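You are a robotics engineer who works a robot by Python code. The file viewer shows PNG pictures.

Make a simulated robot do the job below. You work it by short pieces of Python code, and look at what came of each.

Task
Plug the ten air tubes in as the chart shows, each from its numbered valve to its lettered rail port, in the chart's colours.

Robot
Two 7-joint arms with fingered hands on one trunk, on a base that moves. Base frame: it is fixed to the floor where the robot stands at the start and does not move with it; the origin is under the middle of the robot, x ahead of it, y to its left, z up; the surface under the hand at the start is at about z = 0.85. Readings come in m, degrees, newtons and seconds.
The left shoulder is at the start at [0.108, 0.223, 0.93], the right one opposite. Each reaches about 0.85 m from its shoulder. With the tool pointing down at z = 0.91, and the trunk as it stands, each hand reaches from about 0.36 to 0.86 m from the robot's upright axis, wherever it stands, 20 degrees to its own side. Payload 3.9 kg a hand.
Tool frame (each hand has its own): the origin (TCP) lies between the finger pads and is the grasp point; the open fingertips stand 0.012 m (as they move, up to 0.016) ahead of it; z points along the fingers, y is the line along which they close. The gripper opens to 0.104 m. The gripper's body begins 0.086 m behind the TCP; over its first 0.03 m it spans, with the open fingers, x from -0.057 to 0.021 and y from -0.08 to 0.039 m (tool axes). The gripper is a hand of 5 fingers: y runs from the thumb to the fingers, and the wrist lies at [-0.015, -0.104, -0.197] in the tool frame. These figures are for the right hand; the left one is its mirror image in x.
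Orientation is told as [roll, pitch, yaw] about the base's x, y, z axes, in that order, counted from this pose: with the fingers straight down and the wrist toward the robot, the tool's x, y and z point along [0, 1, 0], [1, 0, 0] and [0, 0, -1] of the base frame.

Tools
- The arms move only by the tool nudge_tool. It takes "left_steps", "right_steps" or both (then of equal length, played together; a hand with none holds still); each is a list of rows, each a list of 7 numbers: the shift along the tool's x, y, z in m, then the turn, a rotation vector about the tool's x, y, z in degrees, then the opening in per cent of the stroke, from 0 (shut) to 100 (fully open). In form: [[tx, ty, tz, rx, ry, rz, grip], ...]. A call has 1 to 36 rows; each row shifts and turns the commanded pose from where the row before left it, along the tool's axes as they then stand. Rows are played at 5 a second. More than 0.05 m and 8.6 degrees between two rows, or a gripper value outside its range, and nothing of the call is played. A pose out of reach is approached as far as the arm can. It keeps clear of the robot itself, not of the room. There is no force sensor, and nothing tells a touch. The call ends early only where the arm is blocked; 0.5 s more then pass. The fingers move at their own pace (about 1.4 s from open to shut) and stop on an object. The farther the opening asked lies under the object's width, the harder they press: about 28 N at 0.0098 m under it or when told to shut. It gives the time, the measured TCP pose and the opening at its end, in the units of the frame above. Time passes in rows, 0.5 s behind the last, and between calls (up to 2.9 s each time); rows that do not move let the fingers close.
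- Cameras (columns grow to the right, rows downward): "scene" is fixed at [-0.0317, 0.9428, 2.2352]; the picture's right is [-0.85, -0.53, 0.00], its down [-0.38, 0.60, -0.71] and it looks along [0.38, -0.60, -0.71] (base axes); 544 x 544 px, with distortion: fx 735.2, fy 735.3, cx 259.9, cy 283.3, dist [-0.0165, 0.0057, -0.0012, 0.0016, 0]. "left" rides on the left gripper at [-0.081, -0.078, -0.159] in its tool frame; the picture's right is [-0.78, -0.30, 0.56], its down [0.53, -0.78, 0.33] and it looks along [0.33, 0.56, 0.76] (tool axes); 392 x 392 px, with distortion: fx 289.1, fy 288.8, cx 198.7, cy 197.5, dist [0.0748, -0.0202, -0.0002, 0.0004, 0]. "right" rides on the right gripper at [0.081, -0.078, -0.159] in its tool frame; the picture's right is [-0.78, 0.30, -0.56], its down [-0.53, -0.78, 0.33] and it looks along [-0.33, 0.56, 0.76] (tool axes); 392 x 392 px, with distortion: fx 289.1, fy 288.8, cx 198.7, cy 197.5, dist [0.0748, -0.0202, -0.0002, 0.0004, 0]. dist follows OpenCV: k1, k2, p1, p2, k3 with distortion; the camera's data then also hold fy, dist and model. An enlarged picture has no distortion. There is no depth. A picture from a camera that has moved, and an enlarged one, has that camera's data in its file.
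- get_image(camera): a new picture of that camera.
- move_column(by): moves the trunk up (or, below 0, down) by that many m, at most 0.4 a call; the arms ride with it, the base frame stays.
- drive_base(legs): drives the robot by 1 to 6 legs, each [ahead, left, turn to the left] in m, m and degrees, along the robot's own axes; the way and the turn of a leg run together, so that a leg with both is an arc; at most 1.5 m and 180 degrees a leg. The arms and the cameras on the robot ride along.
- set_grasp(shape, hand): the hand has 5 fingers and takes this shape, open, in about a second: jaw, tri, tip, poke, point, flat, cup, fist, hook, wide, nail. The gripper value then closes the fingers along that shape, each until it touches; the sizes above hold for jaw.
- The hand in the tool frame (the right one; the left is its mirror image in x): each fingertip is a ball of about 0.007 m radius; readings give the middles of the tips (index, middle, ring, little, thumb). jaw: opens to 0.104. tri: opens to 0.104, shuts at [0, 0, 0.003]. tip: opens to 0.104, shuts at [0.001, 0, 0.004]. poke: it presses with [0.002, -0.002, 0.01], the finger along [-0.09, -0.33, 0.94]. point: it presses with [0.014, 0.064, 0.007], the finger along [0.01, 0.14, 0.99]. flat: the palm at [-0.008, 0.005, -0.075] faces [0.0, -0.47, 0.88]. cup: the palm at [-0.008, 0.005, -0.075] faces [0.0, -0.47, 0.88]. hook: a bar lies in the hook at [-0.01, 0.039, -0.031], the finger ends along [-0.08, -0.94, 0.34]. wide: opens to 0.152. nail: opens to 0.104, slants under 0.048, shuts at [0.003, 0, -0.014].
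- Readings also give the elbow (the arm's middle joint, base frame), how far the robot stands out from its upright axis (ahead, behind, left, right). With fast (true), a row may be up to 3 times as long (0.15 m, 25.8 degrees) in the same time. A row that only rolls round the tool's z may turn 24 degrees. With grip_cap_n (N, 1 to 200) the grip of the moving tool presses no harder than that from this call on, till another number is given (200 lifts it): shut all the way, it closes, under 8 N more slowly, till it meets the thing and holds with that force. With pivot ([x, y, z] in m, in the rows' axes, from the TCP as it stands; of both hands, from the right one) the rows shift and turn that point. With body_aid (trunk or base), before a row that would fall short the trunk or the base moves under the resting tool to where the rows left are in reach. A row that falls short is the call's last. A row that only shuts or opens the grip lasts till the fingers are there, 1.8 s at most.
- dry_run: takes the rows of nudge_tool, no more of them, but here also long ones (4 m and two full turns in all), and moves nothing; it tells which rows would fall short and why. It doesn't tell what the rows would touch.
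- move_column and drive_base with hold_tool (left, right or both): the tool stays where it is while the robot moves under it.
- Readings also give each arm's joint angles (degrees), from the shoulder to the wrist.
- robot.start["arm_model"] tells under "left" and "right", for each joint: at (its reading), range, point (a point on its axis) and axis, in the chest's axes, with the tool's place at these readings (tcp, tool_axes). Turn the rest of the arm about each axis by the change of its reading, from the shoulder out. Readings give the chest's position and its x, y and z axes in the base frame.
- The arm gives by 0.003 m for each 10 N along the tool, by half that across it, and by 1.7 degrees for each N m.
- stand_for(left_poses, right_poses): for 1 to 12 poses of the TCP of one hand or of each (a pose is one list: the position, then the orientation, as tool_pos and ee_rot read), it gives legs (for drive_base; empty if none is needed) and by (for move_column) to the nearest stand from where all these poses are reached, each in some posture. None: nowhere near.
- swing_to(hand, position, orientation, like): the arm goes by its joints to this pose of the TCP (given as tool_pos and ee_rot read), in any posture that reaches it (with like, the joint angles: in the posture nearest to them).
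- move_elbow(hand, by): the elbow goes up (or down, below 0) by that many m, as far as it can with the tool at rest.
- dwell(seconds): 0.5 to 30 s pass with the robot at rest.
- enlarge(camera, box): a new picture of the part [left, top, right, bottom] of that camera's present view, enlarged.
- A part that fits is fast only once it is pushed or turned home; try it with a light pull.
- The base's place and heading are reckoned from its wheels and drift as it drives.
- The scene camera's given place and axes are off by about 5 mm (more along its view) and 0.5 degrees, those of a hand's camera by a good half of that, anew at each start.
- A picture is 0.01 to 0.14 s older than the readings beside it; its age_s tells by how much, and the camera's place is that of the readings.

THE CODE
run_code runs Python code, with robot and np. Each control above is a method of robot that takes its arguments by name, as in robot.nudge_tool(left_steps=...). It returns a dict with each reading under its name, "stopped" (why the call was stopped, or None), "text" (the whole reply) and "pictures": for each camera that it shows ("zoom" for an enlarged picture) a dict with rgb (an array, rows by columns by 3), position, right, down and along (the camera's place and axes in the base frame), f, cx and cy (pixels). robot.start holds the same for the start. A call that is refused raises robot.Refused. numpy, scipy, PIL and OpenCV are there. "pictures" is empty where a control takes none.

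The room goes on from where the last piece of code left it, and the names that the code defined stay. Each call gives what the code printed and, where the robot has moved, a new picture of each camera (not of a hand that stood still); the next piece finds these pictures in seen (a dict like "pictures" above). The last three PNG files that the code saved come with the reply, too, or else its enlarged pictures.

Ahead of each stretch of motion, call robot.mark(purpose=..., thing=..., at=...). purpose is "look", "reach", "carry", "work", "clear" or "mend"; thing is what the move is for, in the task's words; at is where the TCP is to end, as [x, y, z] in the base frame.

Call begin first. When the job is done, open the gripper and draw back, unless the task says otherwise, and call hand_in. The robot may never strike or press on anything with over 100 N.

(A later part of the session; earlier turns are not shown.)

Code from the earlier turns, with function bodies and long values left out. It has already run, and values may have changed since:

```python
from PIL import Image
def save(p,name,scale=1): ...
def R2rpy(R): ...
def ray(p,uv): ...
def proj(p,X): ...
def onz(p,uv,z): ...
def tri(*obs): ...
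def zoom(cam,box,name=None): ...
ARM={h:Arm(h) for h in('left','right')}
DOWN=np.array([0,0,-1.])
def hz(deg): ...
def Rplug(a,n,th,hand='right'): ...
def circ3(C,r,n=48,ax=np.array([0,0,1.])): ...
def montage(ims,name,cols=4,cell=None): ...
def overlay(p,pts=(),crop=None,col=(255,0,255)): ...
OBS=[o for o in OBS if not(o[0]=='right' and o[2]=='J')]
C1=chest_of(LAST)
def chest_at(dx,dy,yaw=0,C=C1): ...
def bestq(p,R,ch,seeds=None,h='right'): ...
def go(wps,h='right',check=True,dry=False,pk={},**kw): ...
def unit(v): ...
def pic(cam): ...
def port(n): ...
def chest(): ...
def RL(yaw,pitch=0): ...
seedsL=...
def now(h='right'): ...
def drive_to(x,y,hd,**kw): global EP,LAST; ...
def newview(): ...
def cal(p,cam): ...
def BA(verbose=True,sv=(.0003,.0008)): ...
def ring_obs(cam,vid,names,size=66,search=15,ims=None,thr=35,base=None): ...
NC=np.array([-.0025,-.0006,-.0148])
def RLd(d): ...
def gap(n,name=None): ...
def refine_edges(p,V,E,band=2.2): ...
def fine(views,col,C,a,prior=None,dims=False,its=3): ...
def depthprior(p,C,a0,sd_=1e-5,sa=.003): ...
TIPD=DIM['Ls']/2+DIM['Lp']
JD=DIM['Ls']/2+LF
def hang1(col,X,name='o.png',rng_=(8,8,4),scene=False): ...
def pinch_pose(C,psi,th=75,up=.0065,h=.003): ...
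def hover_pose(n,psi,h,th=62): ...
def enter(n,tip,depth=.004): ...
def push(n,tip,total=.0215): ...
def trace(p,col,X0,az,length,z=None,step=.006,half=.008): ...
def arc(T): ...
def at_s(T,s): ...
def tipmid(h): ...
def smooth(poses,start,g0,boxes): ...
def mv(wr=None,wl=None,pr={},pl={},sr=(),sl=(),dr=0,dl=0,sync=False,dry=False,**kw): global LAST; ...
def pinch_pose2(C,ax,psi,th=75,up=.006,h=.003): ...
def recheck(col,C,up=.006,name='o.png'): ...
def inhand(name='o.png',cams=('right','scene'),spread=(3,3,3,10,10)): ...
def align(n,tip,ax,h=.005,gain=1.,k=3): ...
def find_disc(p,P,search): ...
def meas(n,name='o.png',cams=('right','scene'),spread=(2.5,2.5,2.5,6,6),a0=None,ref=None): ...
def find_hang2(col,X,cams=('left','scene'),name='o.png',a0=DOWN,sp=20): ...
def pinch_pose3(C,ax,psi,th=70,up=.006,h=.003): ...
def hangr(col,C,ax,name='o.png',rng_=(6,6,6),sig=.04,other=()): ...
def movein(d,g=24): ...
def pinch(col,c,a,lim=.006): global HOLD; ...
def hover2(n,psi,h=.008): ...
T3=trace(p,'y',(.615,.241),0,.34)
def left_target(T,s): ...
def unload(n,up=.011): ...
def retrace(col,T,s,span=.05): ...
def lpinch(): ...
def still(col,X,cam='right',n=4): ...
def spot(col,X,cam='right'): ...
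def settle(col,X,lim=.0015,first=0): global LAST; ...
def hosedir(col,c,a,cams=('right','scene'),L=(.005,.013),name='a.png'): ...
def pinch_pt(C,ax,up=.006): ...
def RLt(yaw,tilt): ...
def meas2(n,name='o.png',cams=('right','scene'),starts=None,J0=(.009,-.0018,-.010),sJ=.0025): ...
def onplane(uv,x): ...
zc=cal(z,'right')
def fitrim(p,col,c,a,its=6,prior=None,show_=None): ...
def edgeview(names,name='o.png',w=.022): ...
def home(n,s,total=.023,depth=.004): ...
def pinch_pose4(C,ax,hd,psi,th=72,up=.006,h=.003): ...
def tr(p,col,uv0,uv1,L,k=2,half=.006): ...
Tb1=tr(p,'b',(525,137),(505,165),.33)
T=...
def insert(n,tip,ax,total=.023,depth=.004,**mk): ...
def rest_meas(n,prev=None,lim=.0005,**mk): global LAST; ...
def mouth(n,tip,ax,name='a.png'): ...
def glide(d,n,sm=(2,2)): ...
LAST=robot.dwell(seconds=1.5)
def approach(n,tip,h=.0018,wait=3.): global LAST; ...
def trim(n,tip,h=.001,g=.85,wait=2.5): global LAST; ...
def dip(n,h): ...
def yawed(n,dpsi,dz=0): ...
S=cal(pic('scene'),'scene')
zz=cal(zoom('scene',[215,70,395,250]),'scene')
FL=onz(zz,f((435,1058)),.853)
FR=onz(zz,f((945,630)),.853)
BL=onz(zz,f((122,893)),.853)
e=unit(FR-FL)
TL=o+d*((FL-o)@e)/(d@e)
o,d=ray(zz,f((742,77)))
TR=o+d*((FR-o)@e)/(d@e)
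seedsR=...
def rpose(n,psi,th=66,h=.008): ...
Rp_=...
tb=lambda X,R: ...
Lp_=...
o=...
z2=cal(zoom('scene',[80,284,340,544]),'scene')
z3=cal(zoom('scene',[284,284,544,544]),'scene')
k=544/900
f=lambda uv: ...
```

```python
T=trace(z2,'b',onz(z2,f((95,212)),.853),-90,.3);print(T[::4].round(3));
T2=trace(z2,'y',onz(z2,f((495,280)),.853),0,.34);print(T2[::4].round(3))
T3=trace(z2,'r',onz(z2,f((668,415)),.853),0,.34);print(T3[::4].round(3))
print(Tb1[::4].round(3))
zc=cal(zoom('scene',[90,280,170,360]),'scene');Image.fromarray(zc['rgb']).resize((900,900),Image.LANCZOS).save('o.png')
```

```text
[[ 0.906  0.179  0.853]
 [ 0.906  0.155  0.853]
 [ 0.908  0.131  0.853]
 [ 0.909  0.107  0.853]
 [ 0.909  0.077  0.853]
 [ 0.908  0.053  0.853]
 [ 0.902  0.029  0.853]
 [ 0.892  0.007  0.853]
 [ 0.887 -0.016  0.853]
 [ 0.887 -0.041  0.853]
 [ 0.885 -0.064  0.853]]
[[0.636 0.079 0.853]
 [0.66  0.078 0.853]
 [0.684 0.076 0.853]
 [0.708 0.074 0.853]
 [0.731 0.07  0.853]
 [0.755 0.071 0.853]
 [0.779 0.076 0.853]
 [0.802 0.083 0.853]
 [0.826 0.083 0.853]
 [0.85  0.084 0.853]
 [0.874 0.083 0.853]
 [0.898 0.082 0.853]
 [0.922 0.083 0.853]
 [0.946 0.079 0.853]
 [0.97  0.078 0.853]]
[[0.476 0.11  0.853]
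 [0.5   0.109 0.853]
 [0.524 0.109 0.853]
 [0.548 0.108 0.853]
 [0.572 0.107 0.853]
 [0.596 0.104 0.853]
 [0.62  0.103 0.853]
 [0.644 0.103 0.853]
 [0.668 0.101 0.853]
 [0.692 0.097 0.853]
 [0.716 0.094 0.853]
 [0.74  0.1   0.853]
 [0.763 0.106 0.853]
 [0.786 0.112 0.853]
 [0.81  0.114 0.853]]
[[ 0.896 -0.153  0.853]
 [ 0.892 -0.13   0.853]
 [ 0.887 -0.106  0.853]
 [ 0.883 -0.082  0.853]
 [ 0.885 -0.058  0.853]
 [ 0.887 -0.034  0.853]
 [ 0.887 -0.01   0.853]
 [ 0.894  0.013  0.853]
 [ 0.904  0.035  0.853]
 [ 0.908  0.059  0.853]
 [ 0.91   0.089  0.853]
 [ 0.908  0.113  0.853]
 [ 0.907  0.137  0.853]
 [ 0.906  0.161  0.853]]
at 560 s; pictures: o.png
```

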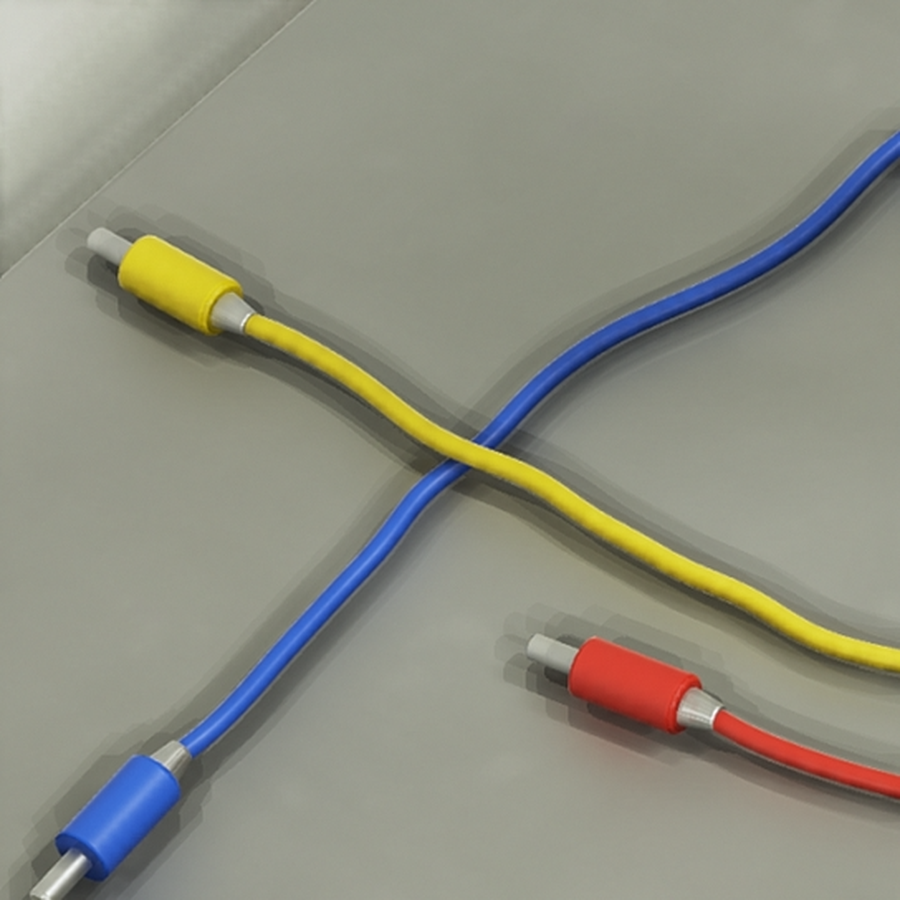

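```python
def segd(a,b,c,d):
    s=np.linspace(0,1,60)[:,None];P=a+(b-a)*s;e=d-c;t=np.clip((P-c)@e/(e@e),0,1)[:,None];return np.linalg.norm(P-(c+e*t),axis=1).min()
def armpts(q,ch,h):
    p,R,pts=ARM[h].fk(np.array(q,float),ch)[:3];return pts[1],pts[3],pts[5],p,R
o=ARM['left'].fk(np.array(LAST['left_joint angles']),chest());print(np.round(o[2],3),o[0])
SC=S['position']
def occl(X,q,ch,h='left'):
    sh,el,wr,p,R=armpts(q,ch,h);E=X+(SC-X)*.5
    return [round(segd(X,E,sh,el)-.058,3),round(segd(X,E,el,wr)-.045,3),round(segd(X,E,wr,p-R[:,2]*.06)-.05,3)]
for n in 'ABCDE':print(n,occl(port(n),LAST['left_joint angles'],chest()))
def lq(p,R,ch):
    r=bestq(p,R,ch,seedsL,'left');return r
for b in [(.10,-.16,-26),(.11,-.17,-32),(.10,-.2,-24),(.12,-.2,-30),(.12,-.25,-35)]:
    ch=chest_at(*b);print(b)
    for n in('7','8','9','10'):
        r=lq(port(n)*[0,1,0]+[.52,.055,1.135],RL(-90),ch);rr=bestq(*rpose(n,47 if n!='10' else 35),ch,seedsR);ra=bestq(port(n)*[0,1,0]+[.63,-.035,1.04],Rplug(DOWN,hz(47 if n!='10' else 35),67),ch,seedsR)
        print('  ',n,r and (round(r[0]),r[2].round(2),occl(port(n),r[1],ch)),'right',rr and round(rr[0]),ra and round(ra[0]))
    for n,nx in(('K','y2'),('F','r2'),('G','c7'),('J','c7')):
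        r=lq(np.array(Lp_[nx][0])+[0,0,.05],Lp_[nx][1],ch);print('  ',n,r and (round(r[0]),r[2].round(2),occl(port(n),r[1],ch)))
    r=lq(*Lp_['b1'],ch);print('   b1',r and r[0].round())
```

```text
[[ 0.159  0.059  1.224]
 [ 0.181  0.125  1.224]
 [ 0.276  0.143  1.21 ]
 [ 0.503  0.167  1.178]
 [ 0.596  0.135  1.165]
 [ 0.772  0.033  1.139]
 [ 0.772 -0.     1.095]] [ 0.758  -0.0713  0.9419]
A [np.float64(-0.045), np.float64(0.121), np.float64(0.282)]
B [np.float64(-0.024), np.float64(0.134), np.float64(0.287)]
C [np.float64(-0.004), np.float64(0.149), np.float64(0.295)]
D [np.float64(0.016), np.float64(0.164), np.float64(0.305)]
E [np.float64(0.035), np.float64(0.181), np.float64(0.316)]
(0.1, -0.16, -26)
   7 (37, array([0.53, 0.11, 1.24]), [np.float64(0.027), np.float64(0.052), np.float64(0.1)]) right 39 28
   8 (42, array([0.53, 0.07, 1.24]), [np.float64(0.029), np.float64(0.055), np.float64(0.104)]) right 36 16
   9 (48, array([0.54, 0.04, 1.26]), [np.float64(0.026), np.float64(0.059), np.float64(0.107)]) right 29 None
   10 (47, array([0.52, 0.01, 1.31]), [np.float64(0.005), np.float64(0.064), np.float64(0.11)]) right 43 26
   K (40, array([0.48, 0.21, 1.15]), [np.float64(0.079), np.float64(0.292), np.float64(0.473)])
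   F (34, array([0.36, 0.33, 1.21]), [np.float64(0.042), np.float64(0.214), np.float64(0.304)])
   G (39, array([0.5 , 0.  , 1.36]), [np.float64(-0.05), np.float64(0.169), np.float64(0.332)])
   J (39, array([0.5 , 0.  , 1.36]), [np.float64(-0.012), np.float64(0.169), np.float64(0.3)])
   b1 25.0
(0.11, -0.17, -32)
   7 (28, array([0.55, 0.11, 1.25]), [np.float64(0.015), np.float64(0.066), np.float64(0.1)]) right 31 21
   8 (33, array([0.56, 0.07, 1.23]), [np.float64(0.023), np.float64(0.068), np.float64(0.104)]) right 31 None
   9 (39, array([0.56, 0.04, 1.25]), [np.float64(0.022), np.float64(0.074), np.float64(0.107)]) right 26 None
   10 (45, array([ 0.57, -0.  ,  1.25]), [np.float64(0.026), np.float64(0.075), np.float64(0.11)]) right 41 13
   K (36, array([0.49, 0.22, 1.17]), [np.float64(0.053), np.float64(0.296), np.float64(0.472)])
   F (33, array([0.36, 0.32, 1.22]), [np.float64(0.016), np.float64(0.202), np.float64(0.304)])
   G (39, array([0.54, 0.01, 1.36]), [np.float64(-0.049), np.float64(0.197), np.float64(0.332)])
   J (39, array([0.54, 0.01, 1.36]), [np.float64(-0.011), np.float64(0.2), np.float64(0.3)])
   b1 45.0
(0.1, -0.2, -24)
   7 (34, array([0.51, 0.11, 1.26]), [np.float64(0.016), np.float64(0.043), np.float64(0.1)]) right 41 38
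   8 (38, array([0.52, 0.08, 1.26]), [np.float64(0.016), np.float64(0.049), np.float64(0.104)]) right 43 31
   9 (43, array([0.53, 0.03, 1.25]), [np.float64(0.021), np.float64(0.051), np.float64(0.107)]) right 39 23
   10 (49, array([0.52, 0.01, 1.32]), [np.float64(-0.005), np.float64(0.06), np.float64(0.11)]) right 52 40
   K (34, array([0.48, 0.17, 1.15]), [np.float64(0.063), np.float64(0.263), np.float64(0.472)])
   F (32, array([0.35, 0.29, 1.21]), [np.float64(0.036), np.float64(0.187), np.float64(0.304)])
   G (38, array([0.5 , 0.  , 1.36]), [np.float64(-0.045), np.float64(0.164), np.float64(0.332)])
   J (38, array([0.5 , 0.  , 1.36]), [np.float64(-0.031), np.float64(0.164), np.float64(0.3)])
   b1 17.0
(0.12, -0.2, -30)
   7 (25, array([0.54, 0.11, 1.25]), [np.float64(0.008), np.float64(0.062), np.float64(0.1)]) right 35 31
   8 (29, array([0.56, 0.07, 1.25]), [np.float64(0.01), np.float64(0.07), np.float64(0.104)]) right 37 29
   9 (34, array([0.57, 0.03, 1.23]), [np.float64(0.019), np.float64(0.072), np.float64(0.107)]) right 37 20
   10 (40, array([ 0.57, -0.  ,  1.26]), [np.float64(0.018), np.float64(0.077), np.float64(0.11)]) right 47 37
   K (35, array([0.48, 0.21, 1.17]), [np.float64(0.039), np.float64(0.283), np.float64(0.473)])
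   F (32, array([0.36, 0.3 , 1.22]), [np.float64(0.007), np.float64(0.184), np.float64(0.304)])
   G (39, array([0.54, 0.01, 1.36]), [np.float64(-0.05), np.float64(0.2), np.float64(0.332)])
   J (39, array([0.54, 0.01, 1.36]), [np.float64(-0.024), np.float64(0.202), np.float64(0.3)])
   b1 47.0
(0.12, -0.25, -35)
   7 (17, array([0.53, 0.11, 1.24]), [np.float64(-0.006), np.float64(0.052), np.float64(0.1)]) right 24 21
   8 (20, array([0.56, 0.07, 1.23]), [np.float64(-0.002), np.float64(0.063), np.float64(0.104)]) right 27 21
   9 (24, array([0.57, 0.03, 1.23]), [np.float64(0.0), np.float64(0.072), np.float64(0.107)]) right 28 19
   10 (28, array([ 0.58, -0.01,  1.23]), [np.float64(0.005), np.float64(0.077), np.float64(0.11)]) right 38 33
   K (24, array([0.49, 0.16, 1.19]), [np.float64(0.001), np.float64(0.247), np.float64(0.472)])
   F (31, array([0.34, 0.24, 1.22]), [np.float64(-0.015), np.float64(0.143), np.float64(0.304)])
   G (37, array([0.55, 0.  , 1.34]), [np.float64(-0.02), np.float64(0.207), np.float64(0.332)])
   J (37, array([0.55, 0.  , 1.34]), [np.float64(-0.049), np.float64(0.211), np.float64(0.3)])
   b1 51.0
at 560 s; pictures: none, as the robot has not moved
```

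```python
t,R=now();e=np.array([.372,-.238,.972])
robot.mark(purpose='clear',thing='yellow tube 6 at rail port D',at=[float(x) for x in e])
r=mv([(t-R[:,2]*.02+[0,0,.002],R,10,.4),(t-R[:,2]*.052+[0,0,.008],Rplug(DOWN,hz(12),67),18,.7),(e,Rplug(DOWN,hz(22),68),22)],pr=dict(vmax=.025))
print(LAST['right_joint angles'],LAST['right_elbow']);gap('D','a.png')
```

```text
8 rows
t 562.2 stop None | [0.3702, -0.2389, 0.971] [-68.2, 0.1, 111.7] open 0.0222 q [42.2, 69.6, -76.6, 135.0, -65.3, 13.3, 41.1] elb [0.0365, -0.6115, 1.1273] chest [0.0757, -0.0746, 1.2242]
[42.2, 69.6, -76.6, 135.0, -65.3, 13.3, 41.1] [0.0365, -0.6115, 1.1273]
at 562 s; pictures: scene, right, a.png
```

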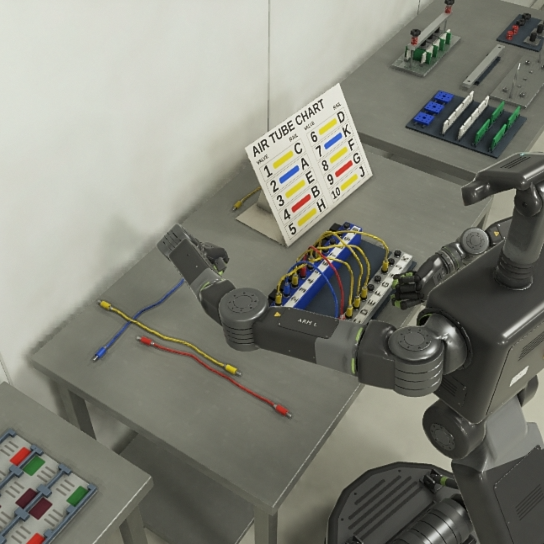

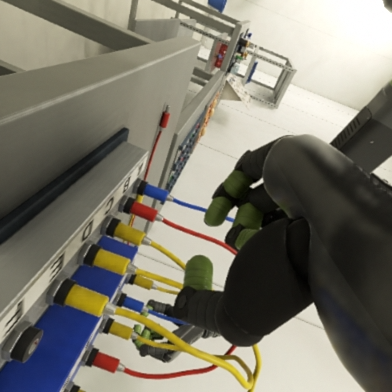

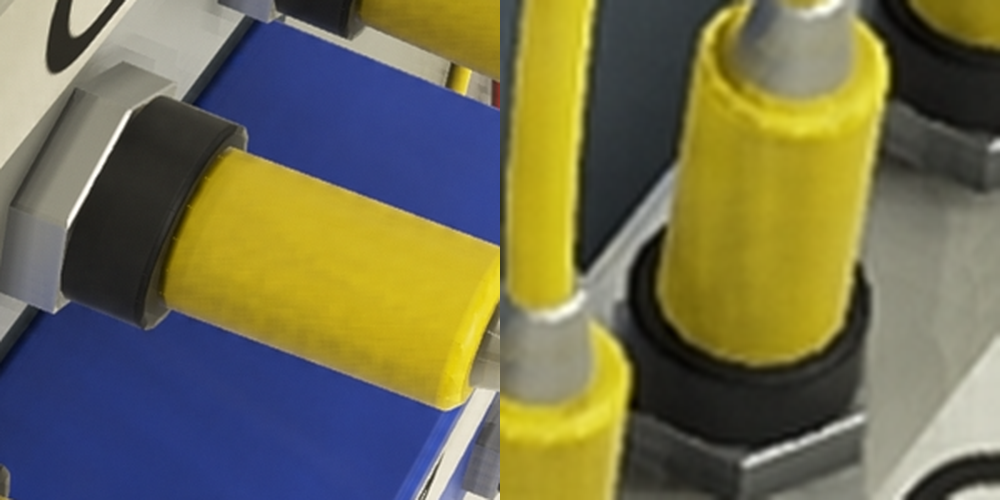

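```python
robot.mark(purpose='reach',thing='blue tube for valve 7',at=[.887,-.04,.845])
drive_to(.11,-.195,-26.5,hold_tool='left')
print(LAST['text'])
```

```text
None [0.1108, -0.1909, -26.7] epoch 3
t: 565.0
left_tool_pos: [0.7593, -0.0749, 0.941]
left_ee_rot: [0.1, -0.1, -90.0]
left_opening: 0.0172
left_shape: nail
left_fingertips: [[-0.0033, 0.0159, -0.0135], [0.0084, -0.0041, -0.0466], [0.0258, -0.0069, -0.0547], [0.0358, -0.008, -0.0622], [-0.0023, -0.0152, -0.0151]]
left_joint angles: [78.4, 59.5, -86.3, 62.6, 122.9, -65.0, -71.0]
left_elbow: [0.5062, 0.1625, 1.1874]
right_tool_pos: [0.3554, -0.3877, 0.9718]
right_ee_rot: [-68.1, 0.3, 103.1]
right_opening: 0.0222
right_shape: nail
right_fingertips: [[0.0035, 0.0177, -0.0145], [-0.0082, -0.004, -0.0469], [-0.0255, -0.0073, -0.056], [-0.0352, -0.0076, -0.0622], [0.002, -0.0191, -0.0154]]
right_joint angles: [42.3, 69.6, -76.7, 135.1, -65.6, 13.2, 41.4]
right_elbow: [-0.0295, -0.7079, 1.1261]
trunk travel left (down, up): [-0.338, 0.053]
robot x, y, heading: [0.1108, -0.1909, -26.7]
stands out: [0.593, 0.343, 0.561, 0.59]
chest position: [0.0873, -0.1828, 1.225]
chest axes: [[0.8935, -0.4489, -0.0123], [0.4489, 0.8936, 0.0001], [0.011, -0.0056, 0.9999]]
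at 565 s; pictures: scene, right
```

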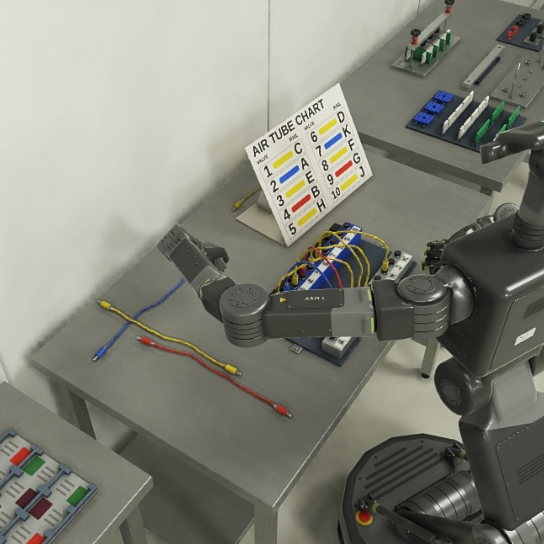

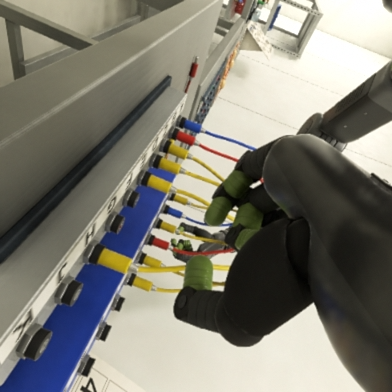

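```python
ims=[];n0=len(OBS);v=newview()
print(ring_obs('right',v,['F','G','J','K'],ims=ims,search=60,size=80))
print(ring_obs('left',v,['7','8','9','10','F','G','J','K'],ims=ims,search=25))
montage(ims,'o.png',4,240);save(pic('left'),'a.png',2)
Bp=cal(pic('right'),'right');z=cal(zoom('right',[0,180,200,380]),'right');im=overlay(z,[proj(z,circ3(port(n),.0039,40)) for n in 'FGJK']+[proj(z,circ3(port(n),.009,60)) for n in 'FGJK']);im.resize((900,900),Image.LANCZOS).save('b.png')
```

```text
{'G': [-0.5, 3.1], 'K': [-3.1, 7.3]}
{}
at 565 s; pictures: o.png, a.png, b.png
```

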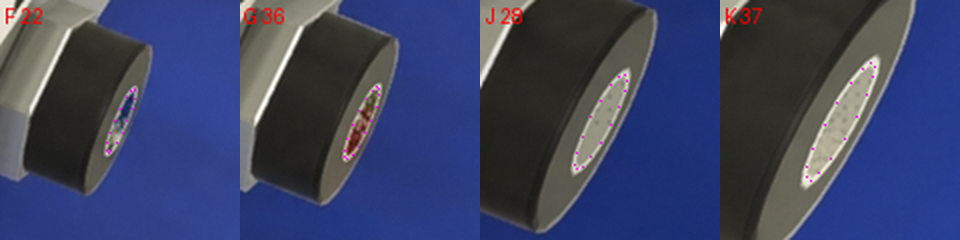

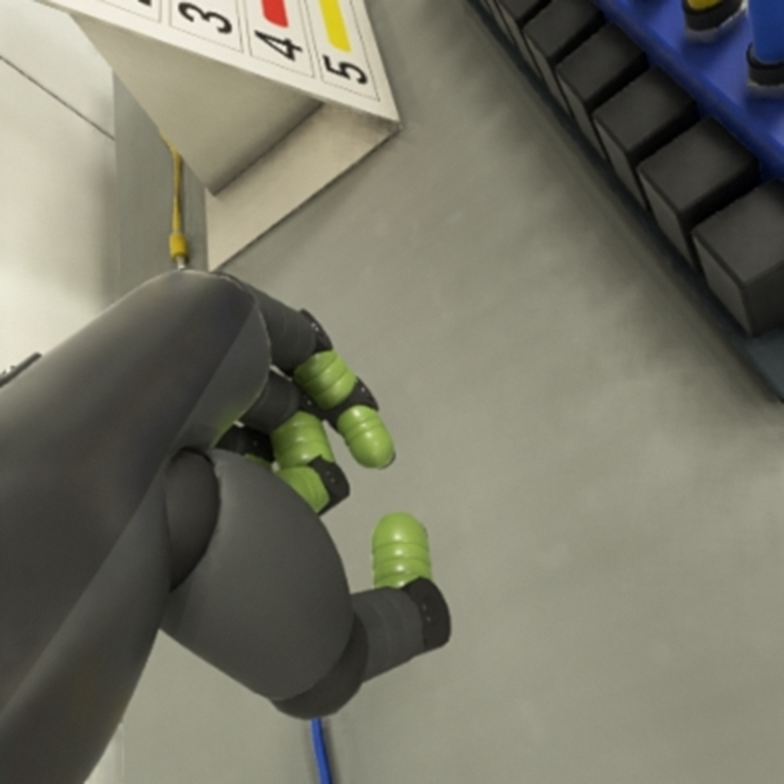

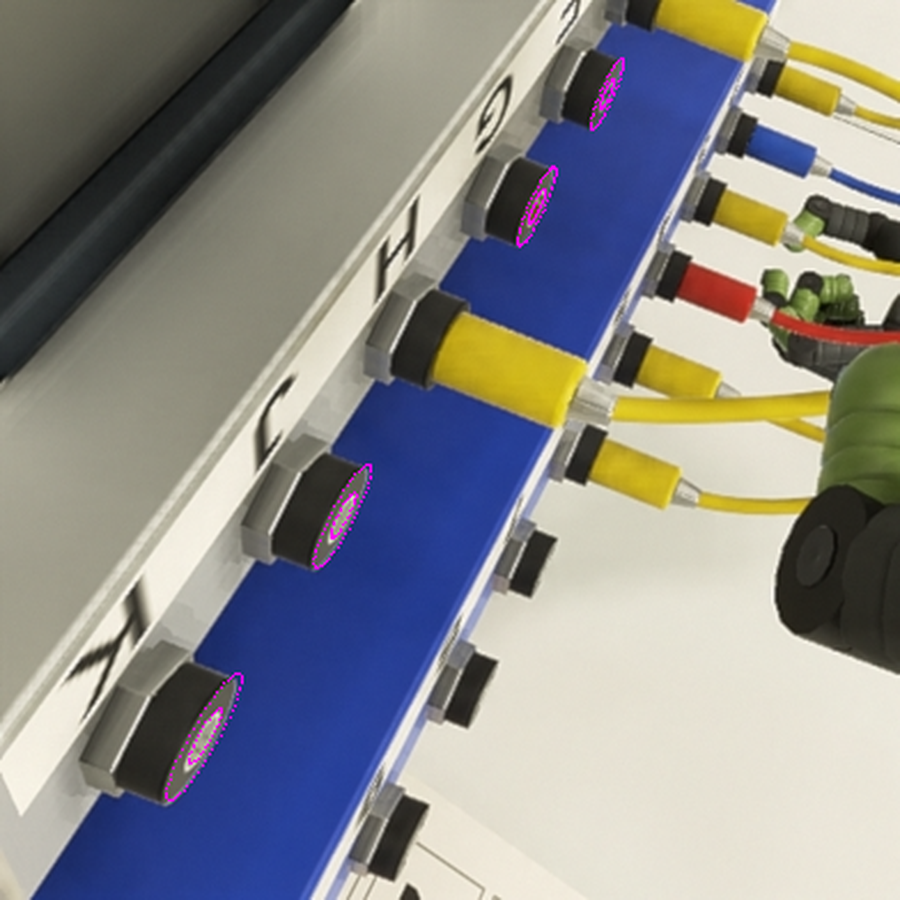

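```python
print(ring_obs('right',v,['F','J'],search=60,size=80,thr=20))
z=cal(zoom('scene',[285,205,415,335]),'scene');Image.fromarray(z['rgb']).resize((900,900),Image.LANCZOS).save('o.png');zA=z
zr=cal(zoom('right',[100,130,330,360]),'right');Image.fromarray(zr['rgb']).resize((900,900),Image.LANCZOS).save('a.png')
X=np.array([.887,-.045,.8572])
for yaw in(-5,-15,-25,-35):
    r=bestq(X-RL(yaw)@NC,RL(yaw),chest(),seedsL+[LAST['left_joint angles']],'left');print(yaw,r and (r[0].round(),r[1].round(),r[2].round(2)))
```

```text
{'F': [0.1, 2.2], 'J': [-1.5, 5.2]}
-5 (np.float64(45.0), array([ 68.,  46., -84.,  47.,  64., -39.,  35.]), array([0.52, 0.1 , 1.13]))
-15 (np.float64(42.0), array([ 68.,  46., -83.,  44.,  77., -36.,  15.]), array([0.52, 0.1 , 1.13]))
-25 (np.float64(36.0), array([ 67.,  45., -80.,  38.,  91., -36.,  -9.]), array([0.52, 0.09, 1.13]))
-35 (np.float64(27.0), array([ 68.,  42., -78.,  29., 106., -40., -34.]), array([0.53, 0.07, 1.13]))
at 565 s; pictures: o.png, a.png
```

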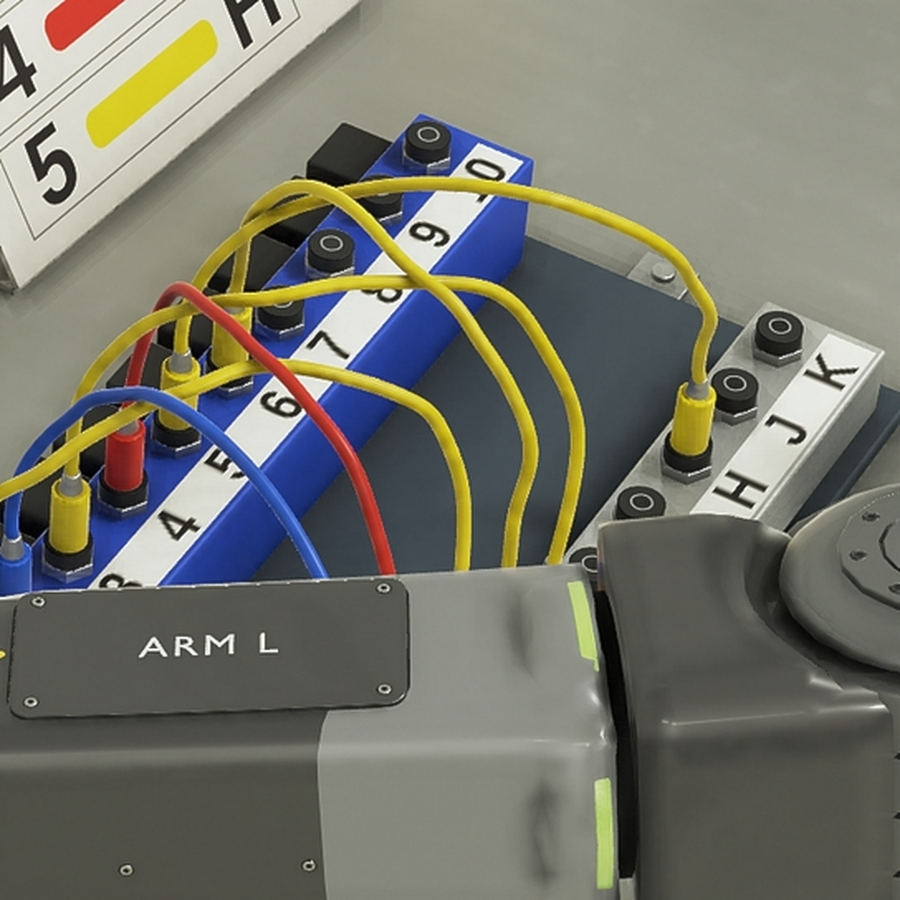

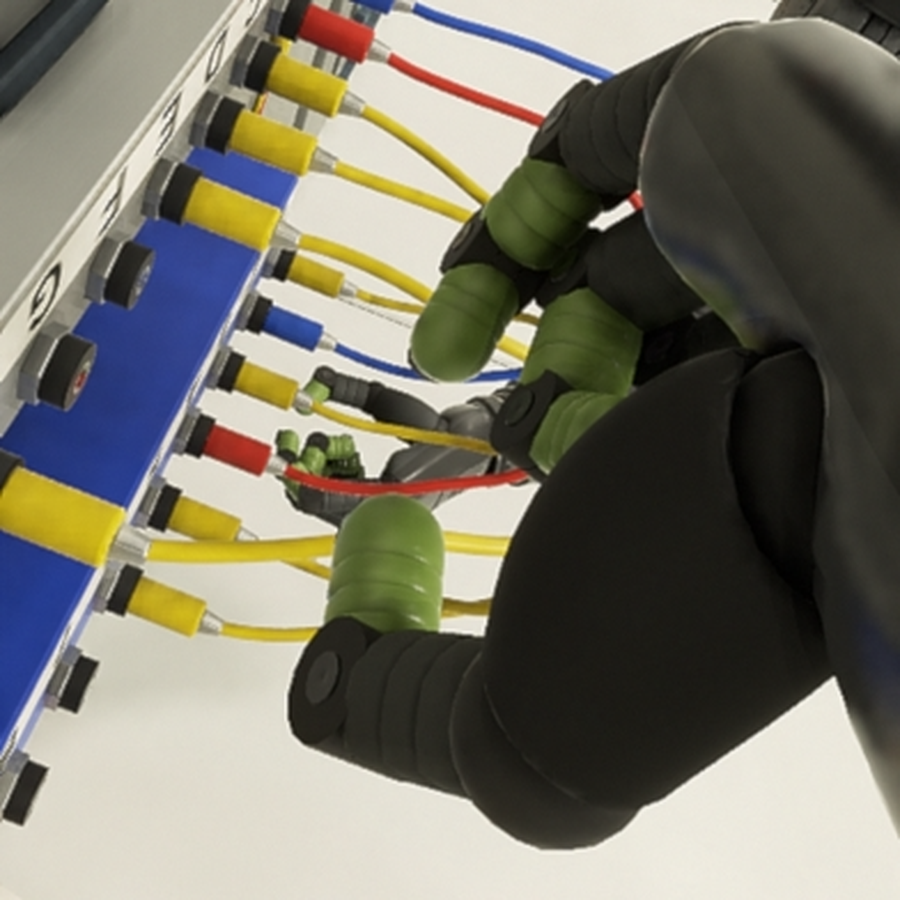

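```python
BA()
Rl=RL(-15);eL=X-Rl@NC
robot.mark(purpose='reach',thing='blue tube for valve 7',at=[float(x) for x in eL])
r=mv(None,[(eL+[0,0,.045],Rl,18)],pl=dict(vmax=.03))
p=cal(pic('left'),'left');Tn=trace(p,'b',[.893,-.14],95,.2);print(Tn[::3].round(4))
overlay(p,[proj(p,Tn),proj(p,Tb1)]).resize((900,900)).save('o.png')
```

```text
he [-1.25  2.97  2.18 -0.05 -0.29 -0.01] +- [0.4  0.39 0.45 0.05 0.05 0.05]
hl [-0.18  1.32  8.24  0.03 -0.25 -0.1 ] +- [0.67 0.58 0.86 0.12 0.16 0.12]
sc [-1.13  0.72  5.05 -0.5  -0.64 -0.48]
blk [ 0.5976 -0.1072 -0.924   0.038   0.1549  0.0001  0.9247  0.9027] zp 0.8567 ep [0.0013 0.0042 0.0087] [0.0008 0.0009 0.0039]
rms 0.35 max 1.7 tips [-0.1  0.5  0.6  0.9 -0.2  0.1  0.1  0.4  0.3 -0.6  1.7  0.6] {('right', 5): [0.06, -0.53, 0.06, 0.03, 0.01, 0.01], ('right', 6): [-0.12, -0.05, -0.0, 0.01, -0.02, -0.0]}
12 rows
t 568.5 stop None | [0.8868, -0.0428, 0.8863] [-0.2, -0.2, -15.3] open 0.0186 q [82.2, 49.7, -105.9, 51.4, 87.0, -33.4, 20.6] elb [0.5312, 0.1114, 1.1884] chest [0.0874, -0.1813, 1.2275]
[[ 0.8948 -0.1398  0.853 ]
 [ 0.8912 -0.1221  0.853 ]
 [ 0.887  -0.1046  0.853 ]
 [ 0.8841 -0.0868  0.853 ]
 [ 0.8854 -0.0686  0.853 ]
 [ 0.8868 -0.0506  0.853 ]
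 [ 0.8882 -0.0327  0.853 ]]
at 569 s; pictures: scene, left, o.png
```

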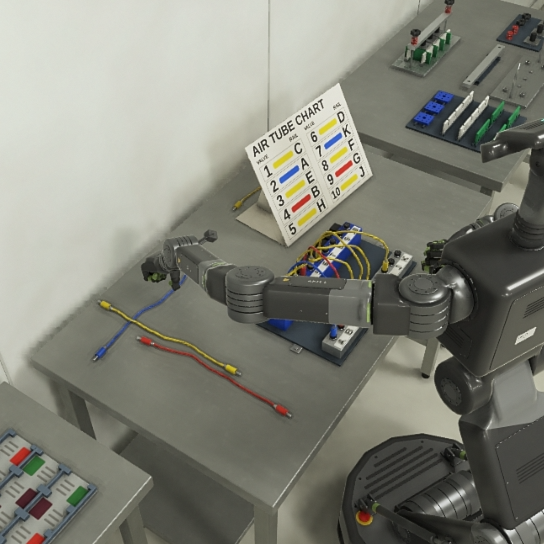

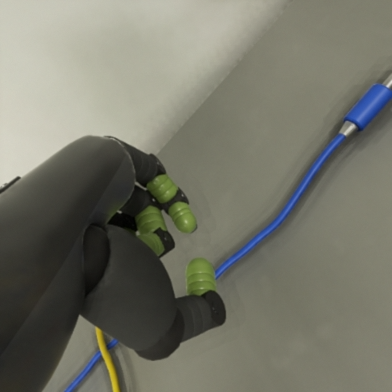

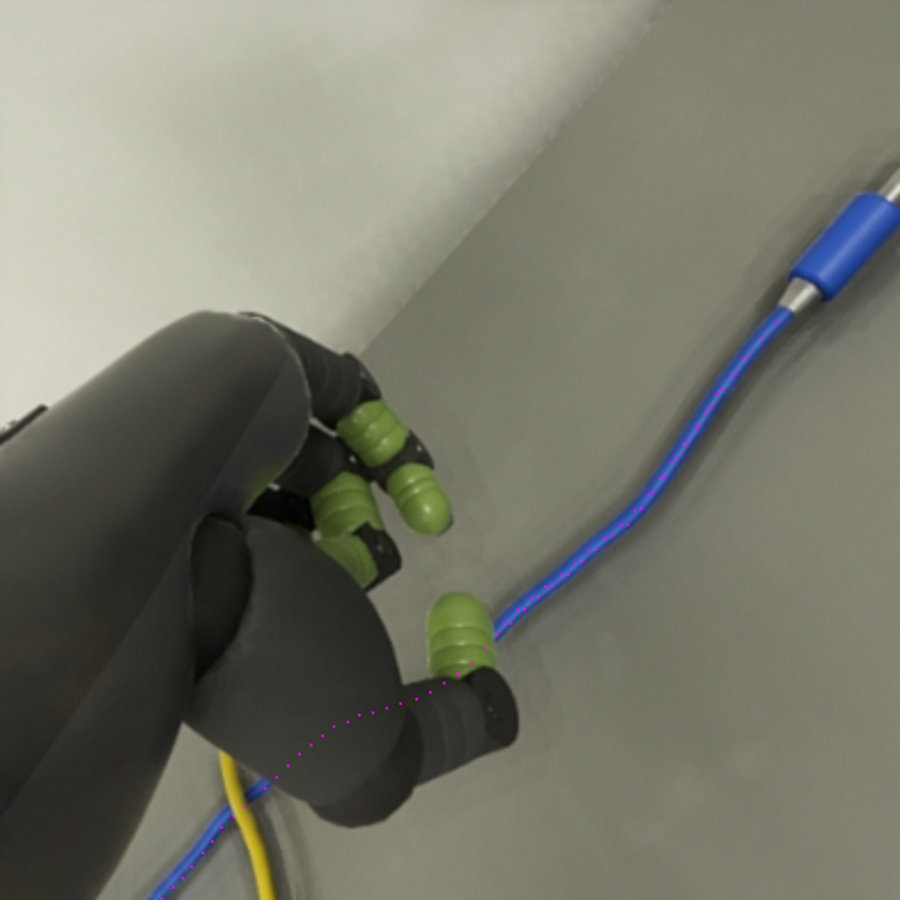

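```python
fer=onz(p,np.array([787,312])*392/900,.856);print('ferrule',fer)
X=np.array([.8873,-.043,.8572]);eL=X-Rl@NC
r=mv(None,[(eL+[0,0,.012],Rl,16,.5),(eL,Rl,16,.15)])
lpinch()
```

```text
ferrule [ 0.8939 -0.1562  0.856 ]
3 rows
t 569.7 stop None | [0.8886, -0.0412, 0.8426] [0.5, -0.2, -14.9] open 0.0175 q [76.0, 46.2, -104.0, 44.8, 88.3, -29.5, 18.1] elb [0.5285, 0.0963, 1.1634] chest [0.0869, -0.1813, 1.2276]
tip z before closing [ 0.8857 -0.0432  0.8572]
t 570.5 stop None | [0.8872, -0.0418, 0.8431] [0.5, -0.2, -14.9] open 0.006 q [76.1, 46.2, -104.1, 44.8, 88.3, -29.5, 18.2] elb [0.5285, 0.0944, 1.1626] chest [0.0871, -0.1814, 1.2276]
[-0.0043, 0.0069, -0.0138] [-0.003, -0.0103, -0.015]
t 572.5 stop None | [0.8882, -0.0407, 0.8692] [0.4, 0.0, -14.7] open 0.0002 q [79.3, 48.4, -104.1, 48.8, 85.9, -32.4, 20.5] elb [0.5263, 0.1054, 1.1772] chest [0.0875, -0.1813, 1.2275]
[-0.0036, 0.0053, -0.013] [-0.0026, -0.0093, -0.0142]
at 573 s; pictures: scene, left, o.png
```

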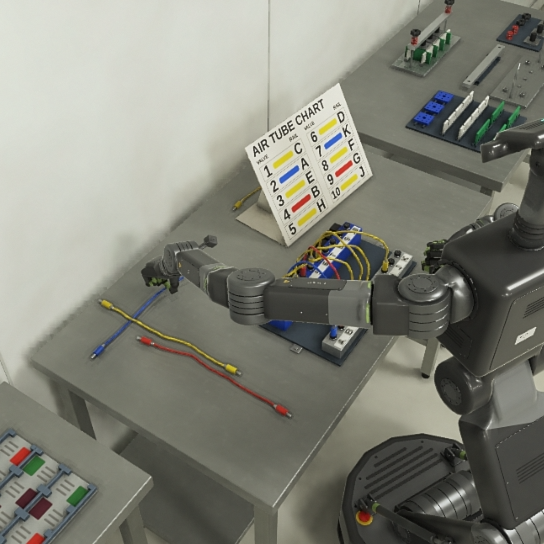

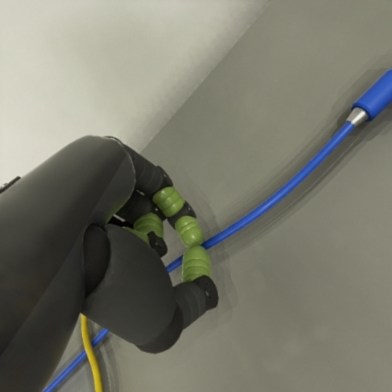

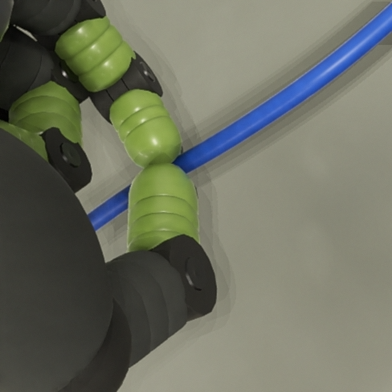

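```python
S=cal(pic('scene'),'scene');z=cal(zoom('scene',[125,245,205,325]),'scene');t,R=now('left');tp=t+R@tipmid('left')
Tl=Tn.copy()
im=overlay(z,[proj(z,Tb1),proj(z,circ3(tp,.003,20))]).resize((900,900),Image.LANCZOS);im.save('a.png')
p=cal(pic('left'),'left');zl=cal(zoom('left',[150,200,250,300]),'left');im=overlay(zl,[proj(zl,Tn),proj(zl,circ3(tp,.002,20))]).resize((800,800),Image.LANCZOS);im.save('b.png')
print(LAST['left_opening'],LAST['left_fingertips'])
```

```text
0.0002 [[-0.0036, 0.0053, -0.013], [0.0087, -0.0029, -0.0577], [0.0252, -0.0057, -0.0647], [0.0361, -0.0059, -0.0702], [-0.0026, -0.0093, -0.0142]]
at 573 s; pictures: a.png, b.png
```

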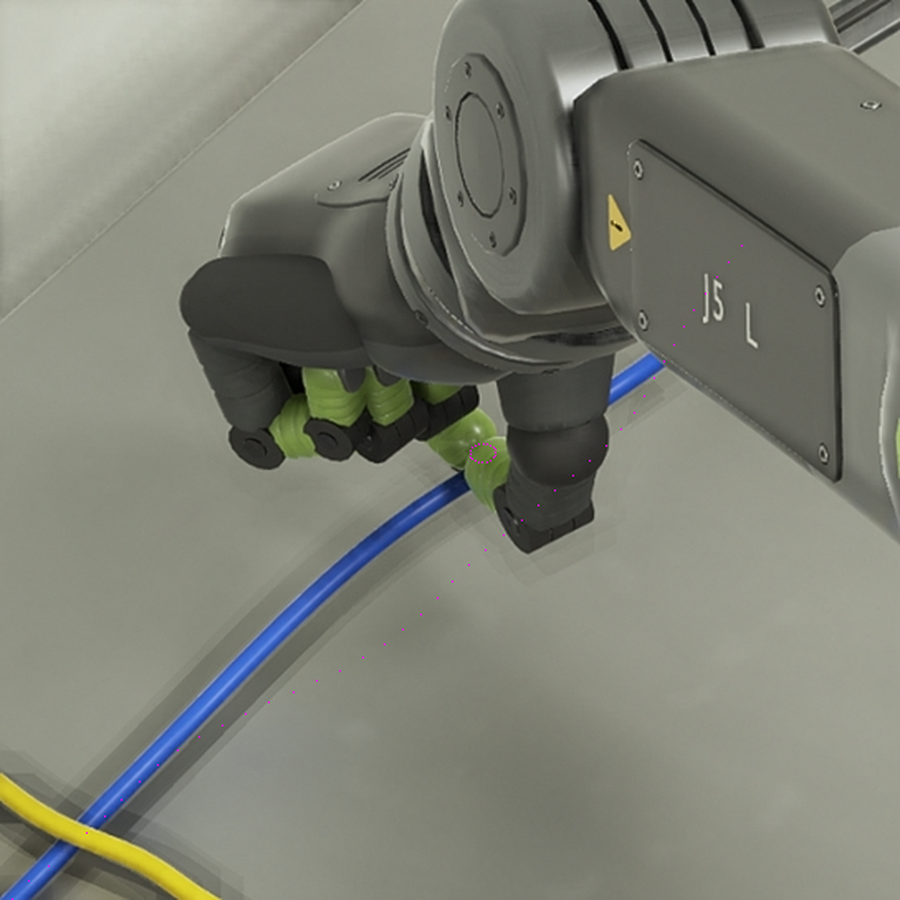

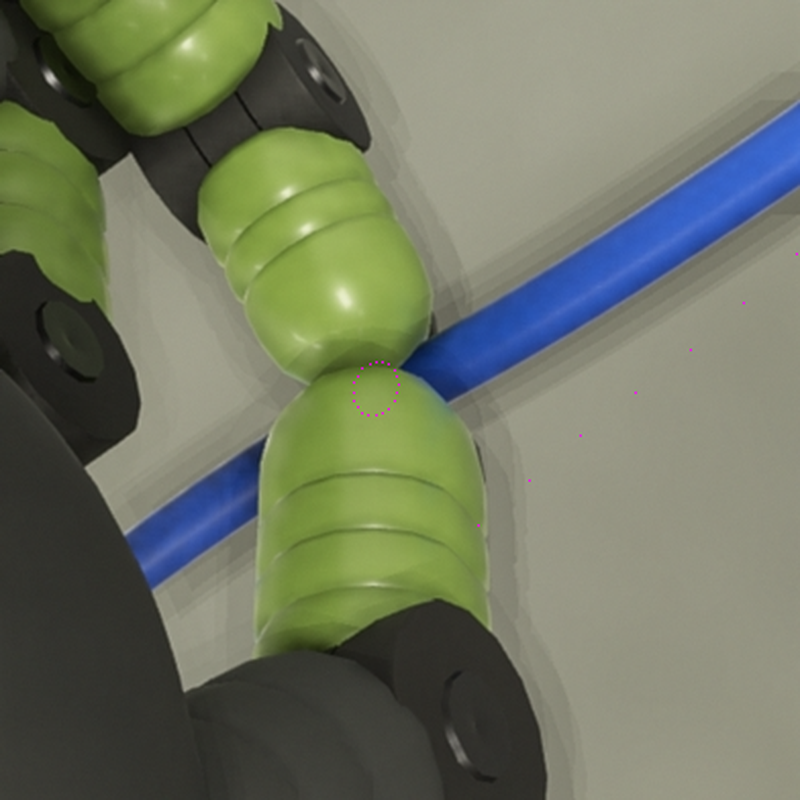

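```python
n='7';col='b';psi=46;vy=port(n)[1];print(port(n))
Cexp=np.array([.63,vy-.035,1.02]);pw,Rw=pinch_pose(Cexp,psi,th=67)[:2];pw=pw-hz(psi)*.06;print(pw)
wl=[([.865,-.11,.96],RL(-25),0),([.79,-.19,1.12],RL(-52),0),([.68,-.29,1.235],RL(-78),0),([.56,vy-.03,1.235],RL(-90),0)]
wr=[([.385,-.465,1.0],Rplug(DOWN,hz(24),68),24),([.48,-.485,1.035],Rplug(DOWN,hz(38),67),24),(pw,Rw,24)]
robot.mark(purpose='carry',thing='blue tube to valve 7',at=[.56,float(vy-.03),1.235])
r=mv(wr,wl,pl=dict(vmax=.03,acc=1),sl=(5,5,3),pr=dict(vmax=.025),dr=-1)
```

```text
[ 0.5914 -0.34    0.9247]
[ 0.595  -0.4091  1.0469]
33 rows
t 580.4 stop None | [0.5948, -0.4099, 1.0484] [-66.9, -0.2, 135.8] open 0.0242 q [69.9, 20.6, -64.1, 58.5, -45.2, 81.5, 22.2] elb [0.243, -0.6194, 1.1272] chest [0.0883, -0.183, 1.228]
t 580.4 stop None | [0.5611, -0.3695, 1.238] [-0.3, -0.3, -89.9] open 0.0002 q [113.1, 32.1, -85.3, 86.6, 112.2, -70.2, -5.2] elb [0.5299, 0.0225, 1.3399] chest [0.0883, -0.183, 1.228]
at 581 s; pictures: scene, right, left
```

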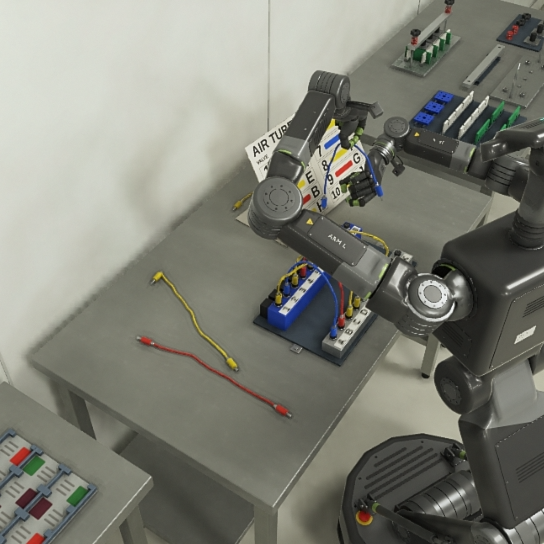

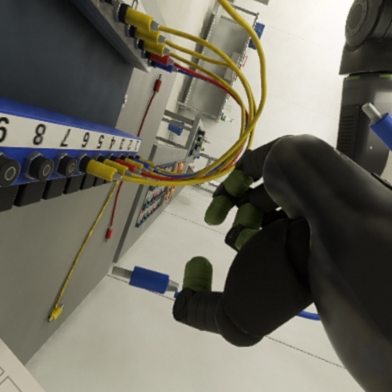

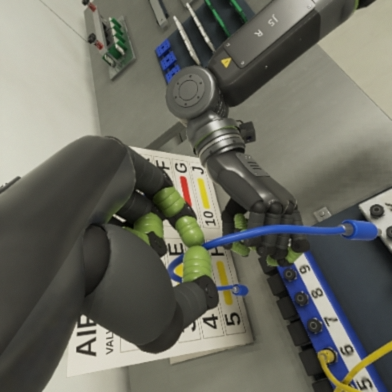

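```python
Xs=tri((cal(pic('right'),'right'),(150,281)),(cal(pic('scene'),'scene'),(323,202)));print(Xs)
X=settle(col,Xs[0])
ims=[];v=newview();print(ring_obs('right',v,['7','8','9','10'],ims=ims,search=40));print(ring_obs('left',v,['7','8','9','10','G','J','K'],ims=ims,search=25));montage(ims,'a.png',5,200);BA()
```

```text
(array([ 0.6359, -0.3937,  1.0244]), [0.0009, 0.0009])
t 588.6 swing mm 4.5 [ 0.6272 -0.3893  1.0224]
t 593.9 swing mm 0.5 [ 0.6239 -0.3877  1.0224]
{'7': [-12.1, -6.6], '8': [-15.5, -8.2], '9': [-21.2, -10.1]}
{'7': [-15.2, 2.5], '8': [-13.9, 2.5], '9': [-12.9, 2.4], 'K': [-13.2, 5.6]}
he [-1.38  3.39  2.7  -0.09 -0.31  0.01] +- [0.39 0.37 0.41 0.05 0.05 0.04]
hl [-1.09  1.61  9.9   0.12  0.13 -0.32] +- [0.56 0.5  0.56 0.09 0.1  0.08]
sc [-1.77  0.78  7.1  -0.51 -0.61 -0.48]
blk [ 0.5973 -0.1072 -0.9367  0.0379  0.1548  0.      0.9245  0.9027] zp 0.8563 ep [0.0003 0.0054 0.0114] [0.0006 0.0006 0.0018]
rms 0.39 max 1.3 tips [ 0.1 -0.2  0.9  0.2 -0.4 -0.1 -0.1  0.3 -0.3 -0.4  1.3  1.3] {('left', 7): [0.17, -0.19, -0.08, 0.04, 0.04, -0.01], ('right', 6): [-0.33, 0.1, -0.22, -0.02, -0.04, 0.0], ('right', 7): [0.55, 0.41, 0.44, -0.04, 0.04, -0.02]}
at 595 s; pictures: scene, a.png
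```

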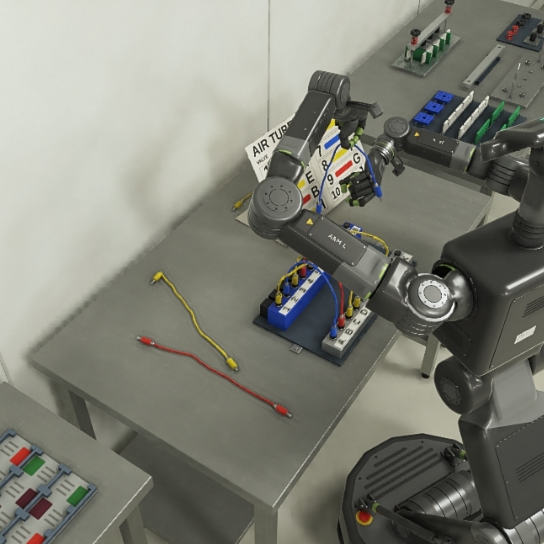

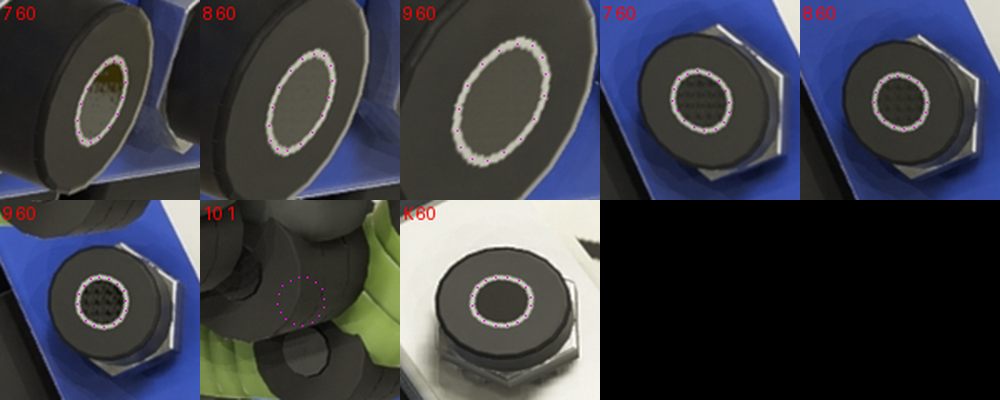

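```python
c,a,d=hangr(col,X,DOWN,rng_=(12,12,8),sig=.06,other=('left',))
pp,Rp,n_=pinch_pose3(c,a,psi,th=67);print(pp,now()[0],R2rpy(Rp));save(pic('right'),'a.png',2)
```

```text
plug [ 0.634  -0.3684  1.0213] [ 0.054  0.045 -0.998] | in tool [-24.2   0.6  51.9] theta 62.8 ay -0.01 corr [46.3 50.5 -0.1] [(105, 60), (75, 0)] 0.42
[ 0.6392 -0.3606  1.0484] [ 0.5929 -0.4111  1.0476] [-71.0196   0.4197 136.    ]
at 595 s; pictures: o.png, a.png
```

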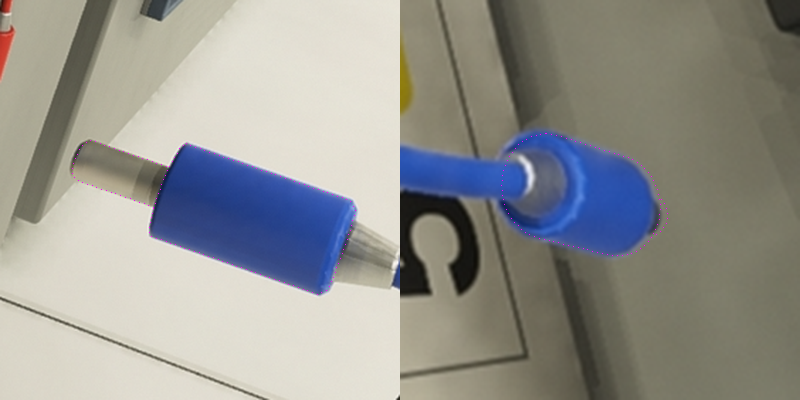

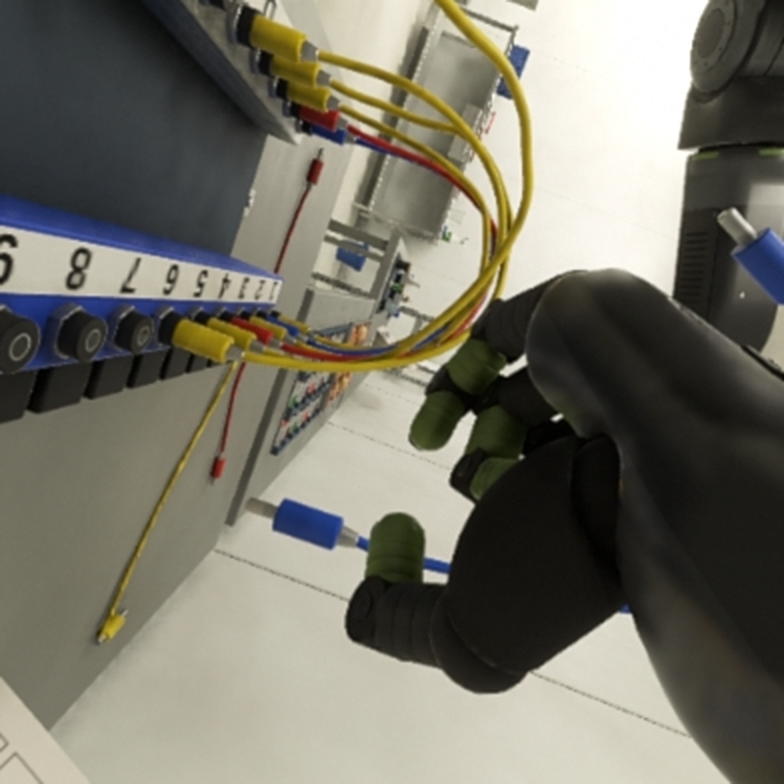

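```python
robot.mark(purpose='reach',thing='valve-end plug of the blue tube',at=[float(x) for x in pp])
r=go([(pp-n_*.025,Rp,24,.6),(pp,Rp,24,.4)],pk=dict(vmax=.03))
if r: print(pinch(col,c,a))
```

```text
t 596.2 stop None | [0.6399, -0.3572, 1.0471] [-71.1, 0.7, 136.3] open 0.0242 q [71.8, 9.4, -63.7, 46.5, -45.3, 80.5, 16.5] elb [0.2848, -0.5722, 1.1247] chest [0.0894, -0.1832, 1.2194]
plug [ 0.6342 -0.3722  1.0216] [ 0.058  0.048 -0.997] | in tool [  2.8  -4.5 -17.4] theta 66.9 ay 0.0 corr [-2.1 -6.4  2. ] [(106, 47)] 0.18
NOT PINCHED
False
at 597 s; pictures: scene, right, o.png
```

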